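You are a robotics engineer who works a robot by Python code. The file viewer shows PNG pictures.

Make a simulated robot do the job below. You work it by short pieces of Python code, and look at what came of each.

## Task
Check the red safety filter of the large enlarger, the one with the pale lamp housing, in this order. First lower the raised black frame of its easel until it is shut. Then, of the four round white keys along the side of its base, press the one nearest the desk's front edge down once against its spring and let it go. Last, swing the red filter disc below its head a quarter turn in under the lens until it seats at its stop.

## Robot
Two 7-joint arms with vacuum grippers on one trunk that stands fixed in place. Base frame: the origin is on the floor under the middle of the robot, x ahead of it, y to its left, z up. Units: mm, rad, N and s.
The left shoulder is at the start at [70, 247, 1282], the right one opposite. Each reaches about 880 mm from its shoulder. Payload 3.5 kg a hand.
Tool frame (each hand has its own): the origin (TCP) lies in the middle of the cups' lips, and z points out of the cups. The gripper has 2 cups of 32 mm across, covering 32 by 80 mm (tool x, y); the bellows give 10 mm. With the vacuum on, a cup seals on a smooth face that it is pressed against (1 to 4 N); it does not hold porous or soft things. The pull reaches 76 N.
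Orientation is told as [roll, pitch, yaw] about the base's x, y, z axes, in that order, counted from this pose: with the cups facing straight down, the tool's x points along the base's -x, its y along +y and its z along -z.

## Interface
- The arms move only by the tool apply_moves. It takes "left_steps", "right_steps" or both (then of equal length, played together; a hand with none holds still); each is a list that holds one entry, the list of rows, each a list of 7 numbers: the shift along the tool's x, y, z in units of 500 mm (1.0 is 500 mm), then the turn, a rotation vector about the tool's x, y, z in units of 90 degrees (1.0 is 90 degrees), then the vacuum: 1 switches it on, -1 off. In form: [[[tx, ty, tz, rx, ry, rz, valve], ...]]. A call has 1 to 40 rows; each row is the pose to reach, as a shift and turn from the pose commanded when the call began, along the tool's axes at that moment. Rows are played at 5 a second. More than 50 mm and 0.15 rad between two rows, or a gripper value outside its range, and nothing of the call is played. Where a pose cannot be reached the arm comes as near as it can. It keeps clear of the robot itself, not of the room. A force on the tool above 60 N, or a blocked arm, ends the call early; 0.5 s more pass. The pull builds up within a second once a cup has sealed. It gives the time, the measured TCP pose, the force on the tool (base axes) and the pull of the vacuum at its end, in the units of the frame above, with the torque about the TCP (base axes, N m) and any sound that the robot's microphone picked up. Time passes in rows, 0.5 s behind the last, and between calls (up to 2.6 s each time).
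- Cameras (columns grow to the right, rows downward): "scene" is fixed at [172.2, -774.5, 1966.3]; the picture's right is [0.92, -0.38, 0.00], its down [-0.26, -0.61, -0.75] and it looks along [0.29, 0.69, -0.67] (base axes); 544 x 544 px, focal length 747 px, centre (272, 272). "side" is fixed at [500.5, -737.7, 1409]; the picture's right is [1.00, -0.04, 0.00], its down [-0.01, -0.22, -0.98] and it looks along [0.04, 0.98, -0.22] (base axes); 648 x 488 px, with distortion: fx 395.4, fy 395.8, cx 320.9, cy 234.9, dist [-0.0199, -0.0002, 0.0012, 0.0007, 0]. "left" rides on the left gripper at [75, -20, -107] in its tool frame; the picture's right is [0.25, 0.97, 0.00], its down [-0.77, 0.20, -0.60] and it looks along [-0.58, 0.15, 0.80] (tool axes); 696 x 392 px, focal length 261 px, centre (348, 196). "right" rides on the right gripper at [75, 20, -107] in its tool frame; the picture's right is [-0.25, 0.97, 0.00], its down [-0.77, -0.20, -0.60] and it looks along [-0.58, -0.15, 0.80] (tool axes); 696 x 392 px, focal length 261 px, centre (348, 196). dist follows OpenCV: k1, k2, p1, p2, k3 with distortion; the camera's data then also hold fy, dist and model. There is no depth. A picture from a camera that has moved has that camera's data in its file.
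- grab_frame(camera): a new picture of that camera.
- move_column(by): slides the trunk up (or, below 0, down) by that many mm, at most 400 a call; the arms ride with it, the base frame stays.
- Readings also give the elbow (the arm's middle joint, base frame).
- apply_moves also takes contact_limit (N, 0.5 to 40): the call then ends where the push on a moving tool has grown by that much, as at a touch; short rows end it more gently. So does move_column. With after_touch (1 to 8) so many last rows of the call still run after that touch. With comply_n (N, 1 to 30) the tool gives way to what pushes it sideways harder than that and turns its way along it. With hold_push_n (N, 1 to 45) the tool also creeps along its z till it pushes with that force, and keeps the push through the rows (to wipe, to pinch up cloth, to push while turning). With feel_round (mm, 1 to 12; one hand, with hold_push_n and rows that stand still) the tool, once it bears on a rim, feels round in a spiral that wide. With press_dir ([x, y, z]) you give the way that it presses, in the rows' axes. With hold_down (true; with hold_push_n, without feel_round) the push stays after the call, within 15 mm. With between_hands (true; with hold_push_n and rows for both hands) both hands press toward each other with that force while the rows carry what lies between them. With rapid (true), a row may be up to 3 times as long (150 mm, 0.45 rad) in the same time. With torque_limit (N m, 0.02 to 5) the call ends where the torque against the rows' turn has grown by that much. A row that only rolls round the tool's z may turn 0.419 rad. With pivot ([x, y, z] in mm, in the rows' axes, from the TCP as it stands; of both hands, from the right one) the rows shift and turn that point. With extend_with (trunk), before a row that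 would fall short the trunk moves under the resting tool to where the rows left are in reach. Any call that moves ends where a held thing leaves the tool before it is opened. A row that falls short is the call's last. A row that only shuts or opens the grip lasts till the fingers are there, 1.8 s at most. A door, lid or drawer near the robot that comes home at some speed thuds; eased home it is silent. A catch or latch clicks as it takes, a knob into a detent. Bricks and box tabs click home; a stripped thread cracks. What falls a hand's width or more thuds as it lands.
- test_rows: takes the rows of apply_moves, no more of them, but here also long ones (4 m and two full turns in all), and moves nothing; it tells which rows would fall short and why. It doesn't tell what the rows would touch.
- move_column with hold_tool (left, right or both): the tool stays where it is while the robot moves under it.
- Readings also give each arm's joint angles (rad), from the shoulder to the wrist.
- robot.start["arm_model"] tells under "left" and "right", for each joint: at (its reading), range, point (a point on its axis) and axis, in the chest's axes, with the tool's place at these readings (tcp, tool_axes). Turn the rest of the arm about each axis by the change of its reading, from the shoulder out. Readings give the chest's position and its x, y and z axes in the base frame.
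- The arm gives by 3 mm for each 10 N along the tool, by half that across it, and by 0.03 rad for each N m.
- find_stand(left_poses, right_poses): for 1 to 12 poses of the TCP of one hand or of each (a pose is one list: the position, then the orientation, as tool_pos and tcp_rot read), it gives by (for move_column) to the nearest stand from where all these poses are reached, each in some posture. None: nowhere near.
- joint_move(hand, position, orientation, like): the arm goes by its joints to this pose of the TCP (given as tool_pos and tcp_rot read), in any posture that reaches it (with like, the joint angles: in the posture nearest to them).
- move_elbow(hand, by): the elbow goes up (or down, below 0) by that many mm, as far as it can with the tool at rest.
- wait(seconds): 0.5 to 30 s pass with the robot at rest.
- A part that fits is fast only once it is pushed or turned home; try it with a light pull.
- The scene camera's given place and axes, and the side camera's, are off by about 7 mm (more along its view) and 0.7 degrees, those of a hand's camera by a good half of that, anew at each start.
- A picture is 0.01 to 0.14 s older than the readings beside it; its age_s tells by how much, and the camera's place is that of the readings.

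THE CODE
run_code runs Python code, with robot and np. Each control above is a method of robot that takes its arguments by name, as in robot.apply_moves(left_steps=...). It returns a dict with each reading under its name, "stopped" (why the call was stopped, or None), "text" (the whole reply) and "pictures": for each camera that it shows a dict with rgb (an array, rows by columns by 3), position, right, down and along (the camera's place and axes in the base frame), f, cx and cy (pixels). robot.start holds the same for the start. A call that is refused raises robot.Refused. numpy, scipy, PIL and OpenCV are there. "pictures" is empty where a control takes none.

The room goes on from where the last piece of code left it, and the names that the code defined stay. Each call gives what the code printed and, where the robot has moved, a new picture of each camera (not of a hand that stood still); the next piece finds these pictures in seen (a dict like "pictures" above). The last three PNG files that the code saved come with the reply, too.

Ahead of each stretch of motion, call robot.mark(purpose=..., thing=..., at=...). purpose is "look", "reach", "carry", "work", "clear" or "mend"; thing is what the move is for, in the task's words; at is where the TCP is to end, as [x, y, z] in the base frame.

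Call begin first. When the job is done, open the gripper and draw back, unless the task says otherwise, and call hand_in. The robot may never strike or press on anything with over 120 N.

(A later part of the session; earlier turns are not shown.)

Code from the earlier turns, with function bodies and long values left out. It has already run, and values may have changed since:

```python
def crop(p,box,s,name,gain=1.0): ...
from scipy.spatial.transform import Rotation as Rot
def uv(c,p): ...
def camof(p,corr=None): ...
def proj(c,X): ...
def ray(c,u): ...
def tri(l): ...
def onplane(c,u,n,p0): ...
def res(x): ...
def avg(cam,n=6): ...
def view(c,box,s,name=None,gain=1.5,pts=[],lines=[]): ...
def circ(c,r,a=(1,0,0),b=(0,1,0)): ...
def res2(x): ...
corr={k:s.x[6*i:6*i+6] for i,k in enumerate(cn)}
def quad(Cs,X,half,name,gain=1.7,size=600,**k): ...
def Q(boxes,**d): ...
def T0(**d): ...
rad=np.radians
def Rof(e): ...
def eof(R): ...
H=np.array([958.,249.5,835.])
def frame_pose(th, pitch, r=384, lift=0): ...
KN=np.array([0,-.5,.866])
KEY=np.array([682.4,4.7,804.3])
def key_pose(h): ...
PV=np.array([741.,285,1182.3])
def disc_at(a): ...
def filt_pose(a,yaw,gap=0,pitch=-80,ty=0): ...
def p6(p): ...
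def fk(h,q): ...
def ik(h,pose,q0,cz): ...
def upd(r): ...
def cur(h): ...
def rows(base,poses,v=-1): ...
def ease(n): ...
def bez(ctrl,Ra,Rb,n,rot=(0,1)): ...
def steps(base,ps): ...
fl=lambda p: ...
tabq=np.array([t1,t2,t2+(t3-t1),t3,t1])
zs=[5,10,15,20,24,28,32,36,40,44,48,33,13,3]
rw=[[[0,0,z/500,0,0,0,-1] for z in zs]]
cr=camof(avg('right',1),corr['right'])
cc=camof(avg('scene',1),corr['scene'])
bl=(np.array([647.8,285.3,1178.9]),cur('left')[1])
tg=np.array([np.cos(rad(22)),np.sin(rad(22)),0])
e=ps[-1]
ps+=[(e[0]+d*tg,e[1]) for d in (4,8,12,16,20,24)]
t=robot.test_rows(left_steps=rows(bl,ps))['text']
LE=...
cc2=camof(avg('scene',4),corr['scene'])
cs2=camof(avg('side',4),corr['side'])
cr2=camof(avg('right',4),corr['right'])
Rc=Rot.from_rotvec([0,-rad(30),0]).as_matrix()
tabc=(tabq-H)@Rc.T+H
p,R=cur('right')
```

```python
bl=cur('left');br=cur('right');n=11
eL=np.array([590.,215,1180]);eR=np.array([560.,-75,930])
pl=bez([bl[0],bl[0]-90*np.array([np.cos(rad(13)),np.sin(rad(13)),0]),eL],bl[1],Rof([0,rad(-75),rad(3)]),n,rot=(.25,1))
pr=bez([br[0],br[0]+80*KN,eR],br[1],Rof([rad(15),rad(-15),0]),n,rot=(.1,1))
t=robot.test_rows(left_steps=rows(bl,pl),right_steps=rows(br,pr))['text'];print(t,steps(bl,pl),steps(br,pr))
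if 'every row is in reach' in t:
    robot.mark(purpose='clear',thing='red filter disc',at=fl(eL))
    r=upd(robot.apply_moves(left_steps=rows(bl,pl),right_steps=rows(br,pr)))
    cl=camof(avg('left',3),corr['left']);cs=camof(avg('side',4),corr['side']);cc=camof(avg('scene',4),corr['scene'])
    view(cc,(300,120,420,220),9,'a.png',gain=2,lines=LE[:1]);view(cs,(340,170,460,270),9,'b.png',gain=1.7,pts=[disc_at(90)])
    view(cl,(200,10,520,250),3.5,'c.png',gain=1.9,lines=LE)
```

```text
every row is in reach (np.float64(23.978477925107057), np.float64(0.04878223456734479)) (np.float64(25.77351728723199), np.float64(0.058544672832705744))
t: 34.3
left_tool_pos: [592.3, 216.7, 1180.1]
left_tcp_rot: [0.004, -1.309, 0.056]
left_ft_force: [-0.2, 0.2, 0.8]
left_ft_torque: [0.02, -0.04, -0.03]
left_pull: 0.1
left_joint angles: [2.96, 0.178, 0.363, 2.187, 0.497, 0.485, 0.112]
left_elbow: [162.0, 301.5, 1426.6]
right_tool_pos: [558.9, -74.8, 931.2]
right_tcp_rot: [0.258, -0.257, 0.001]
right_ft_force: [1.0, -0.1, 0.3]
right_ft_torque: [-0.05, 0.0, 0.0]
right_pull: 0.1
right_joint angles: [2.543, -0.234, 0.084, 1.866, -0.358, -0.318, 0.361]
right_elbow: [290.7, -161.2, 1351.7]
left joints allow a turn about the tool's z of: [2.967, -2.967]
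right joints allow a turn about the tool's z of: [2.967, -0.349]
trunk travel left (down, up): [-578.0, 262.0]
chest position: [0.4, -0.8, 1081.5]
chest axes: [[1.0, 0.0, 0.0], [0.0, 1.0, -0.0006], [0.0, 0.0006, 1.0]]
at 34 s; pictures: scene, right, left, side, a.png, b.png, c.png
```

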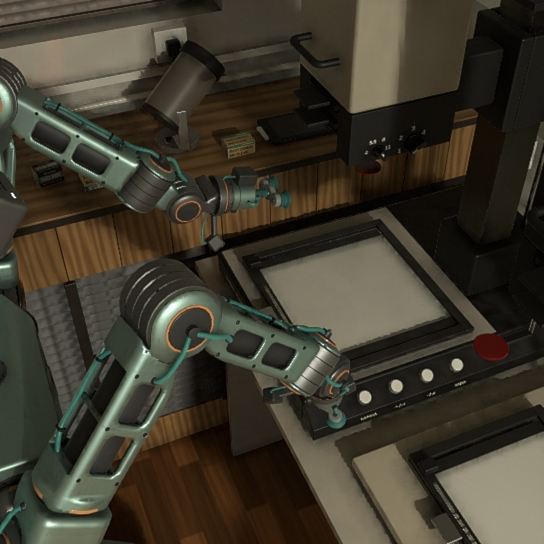

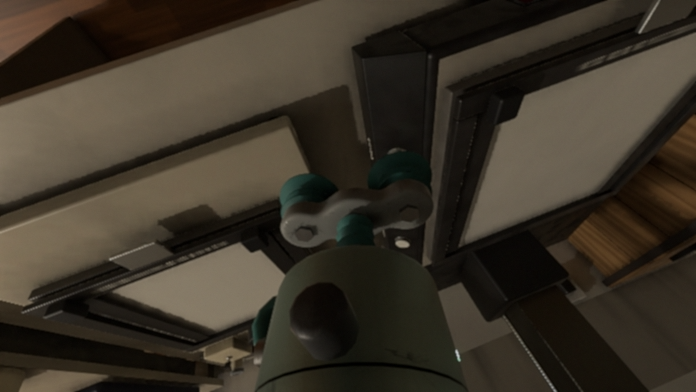

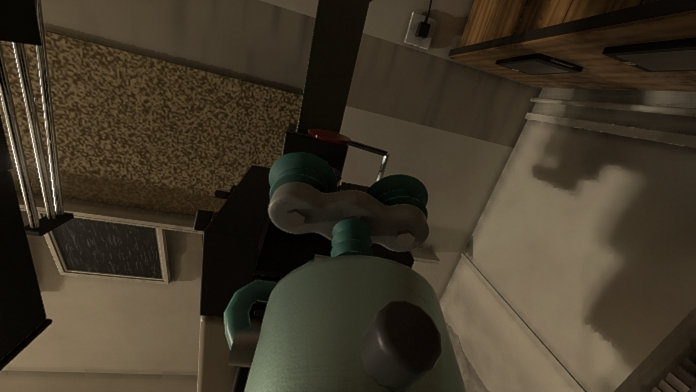

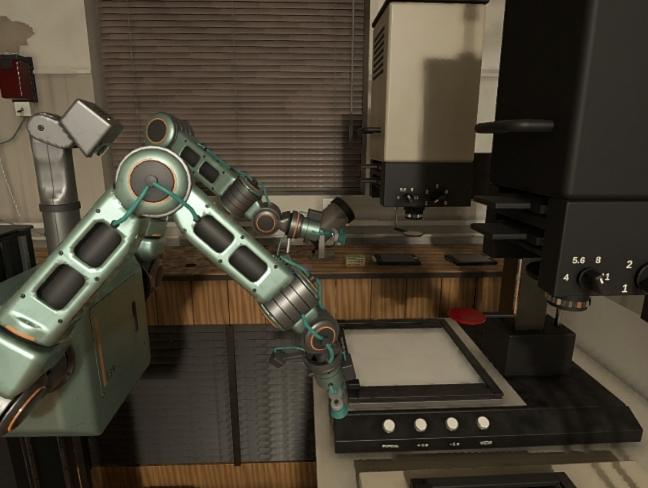

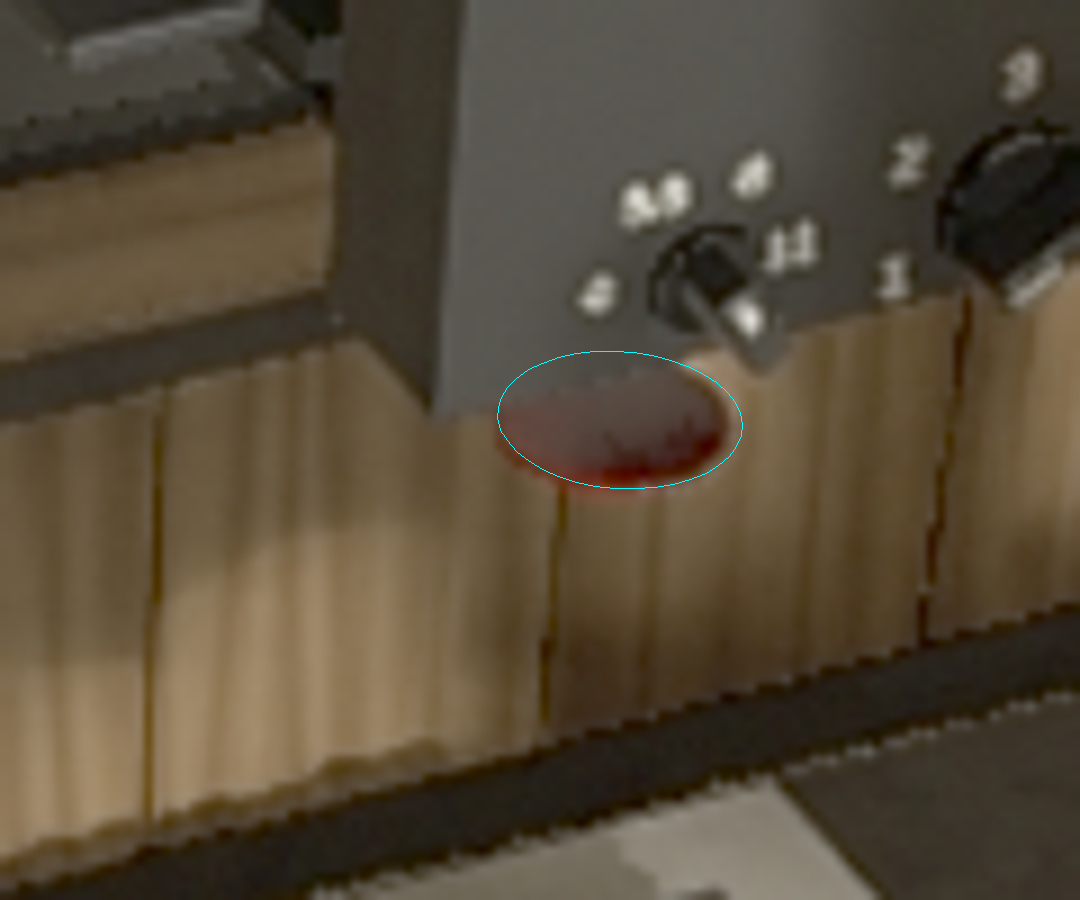

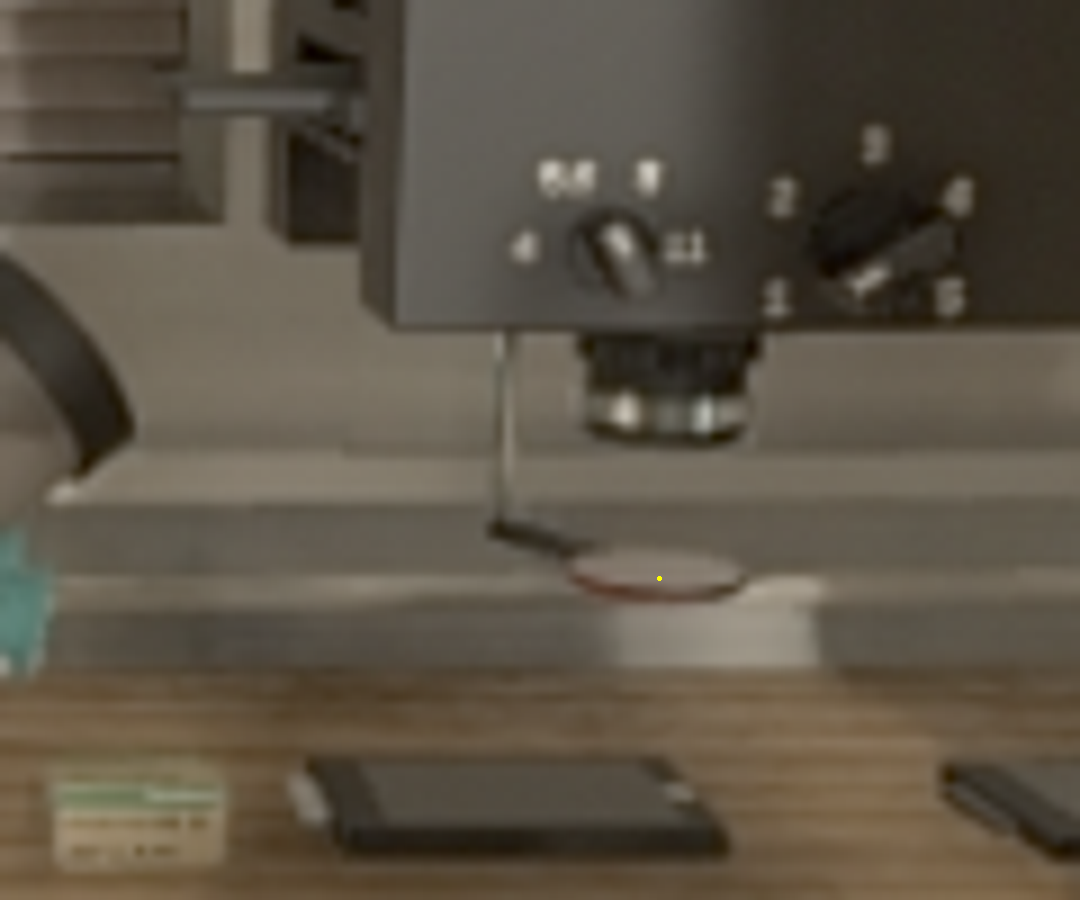

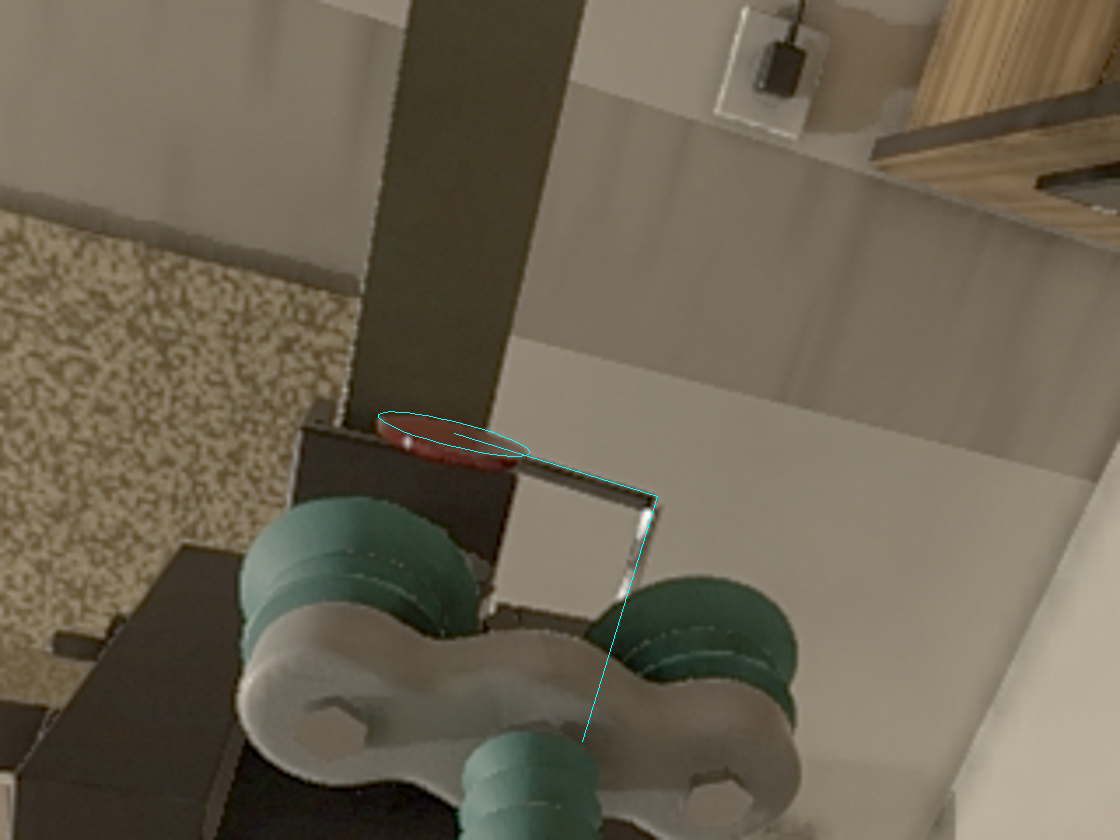

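Request:
hand_in()

```text
Handed in.
```

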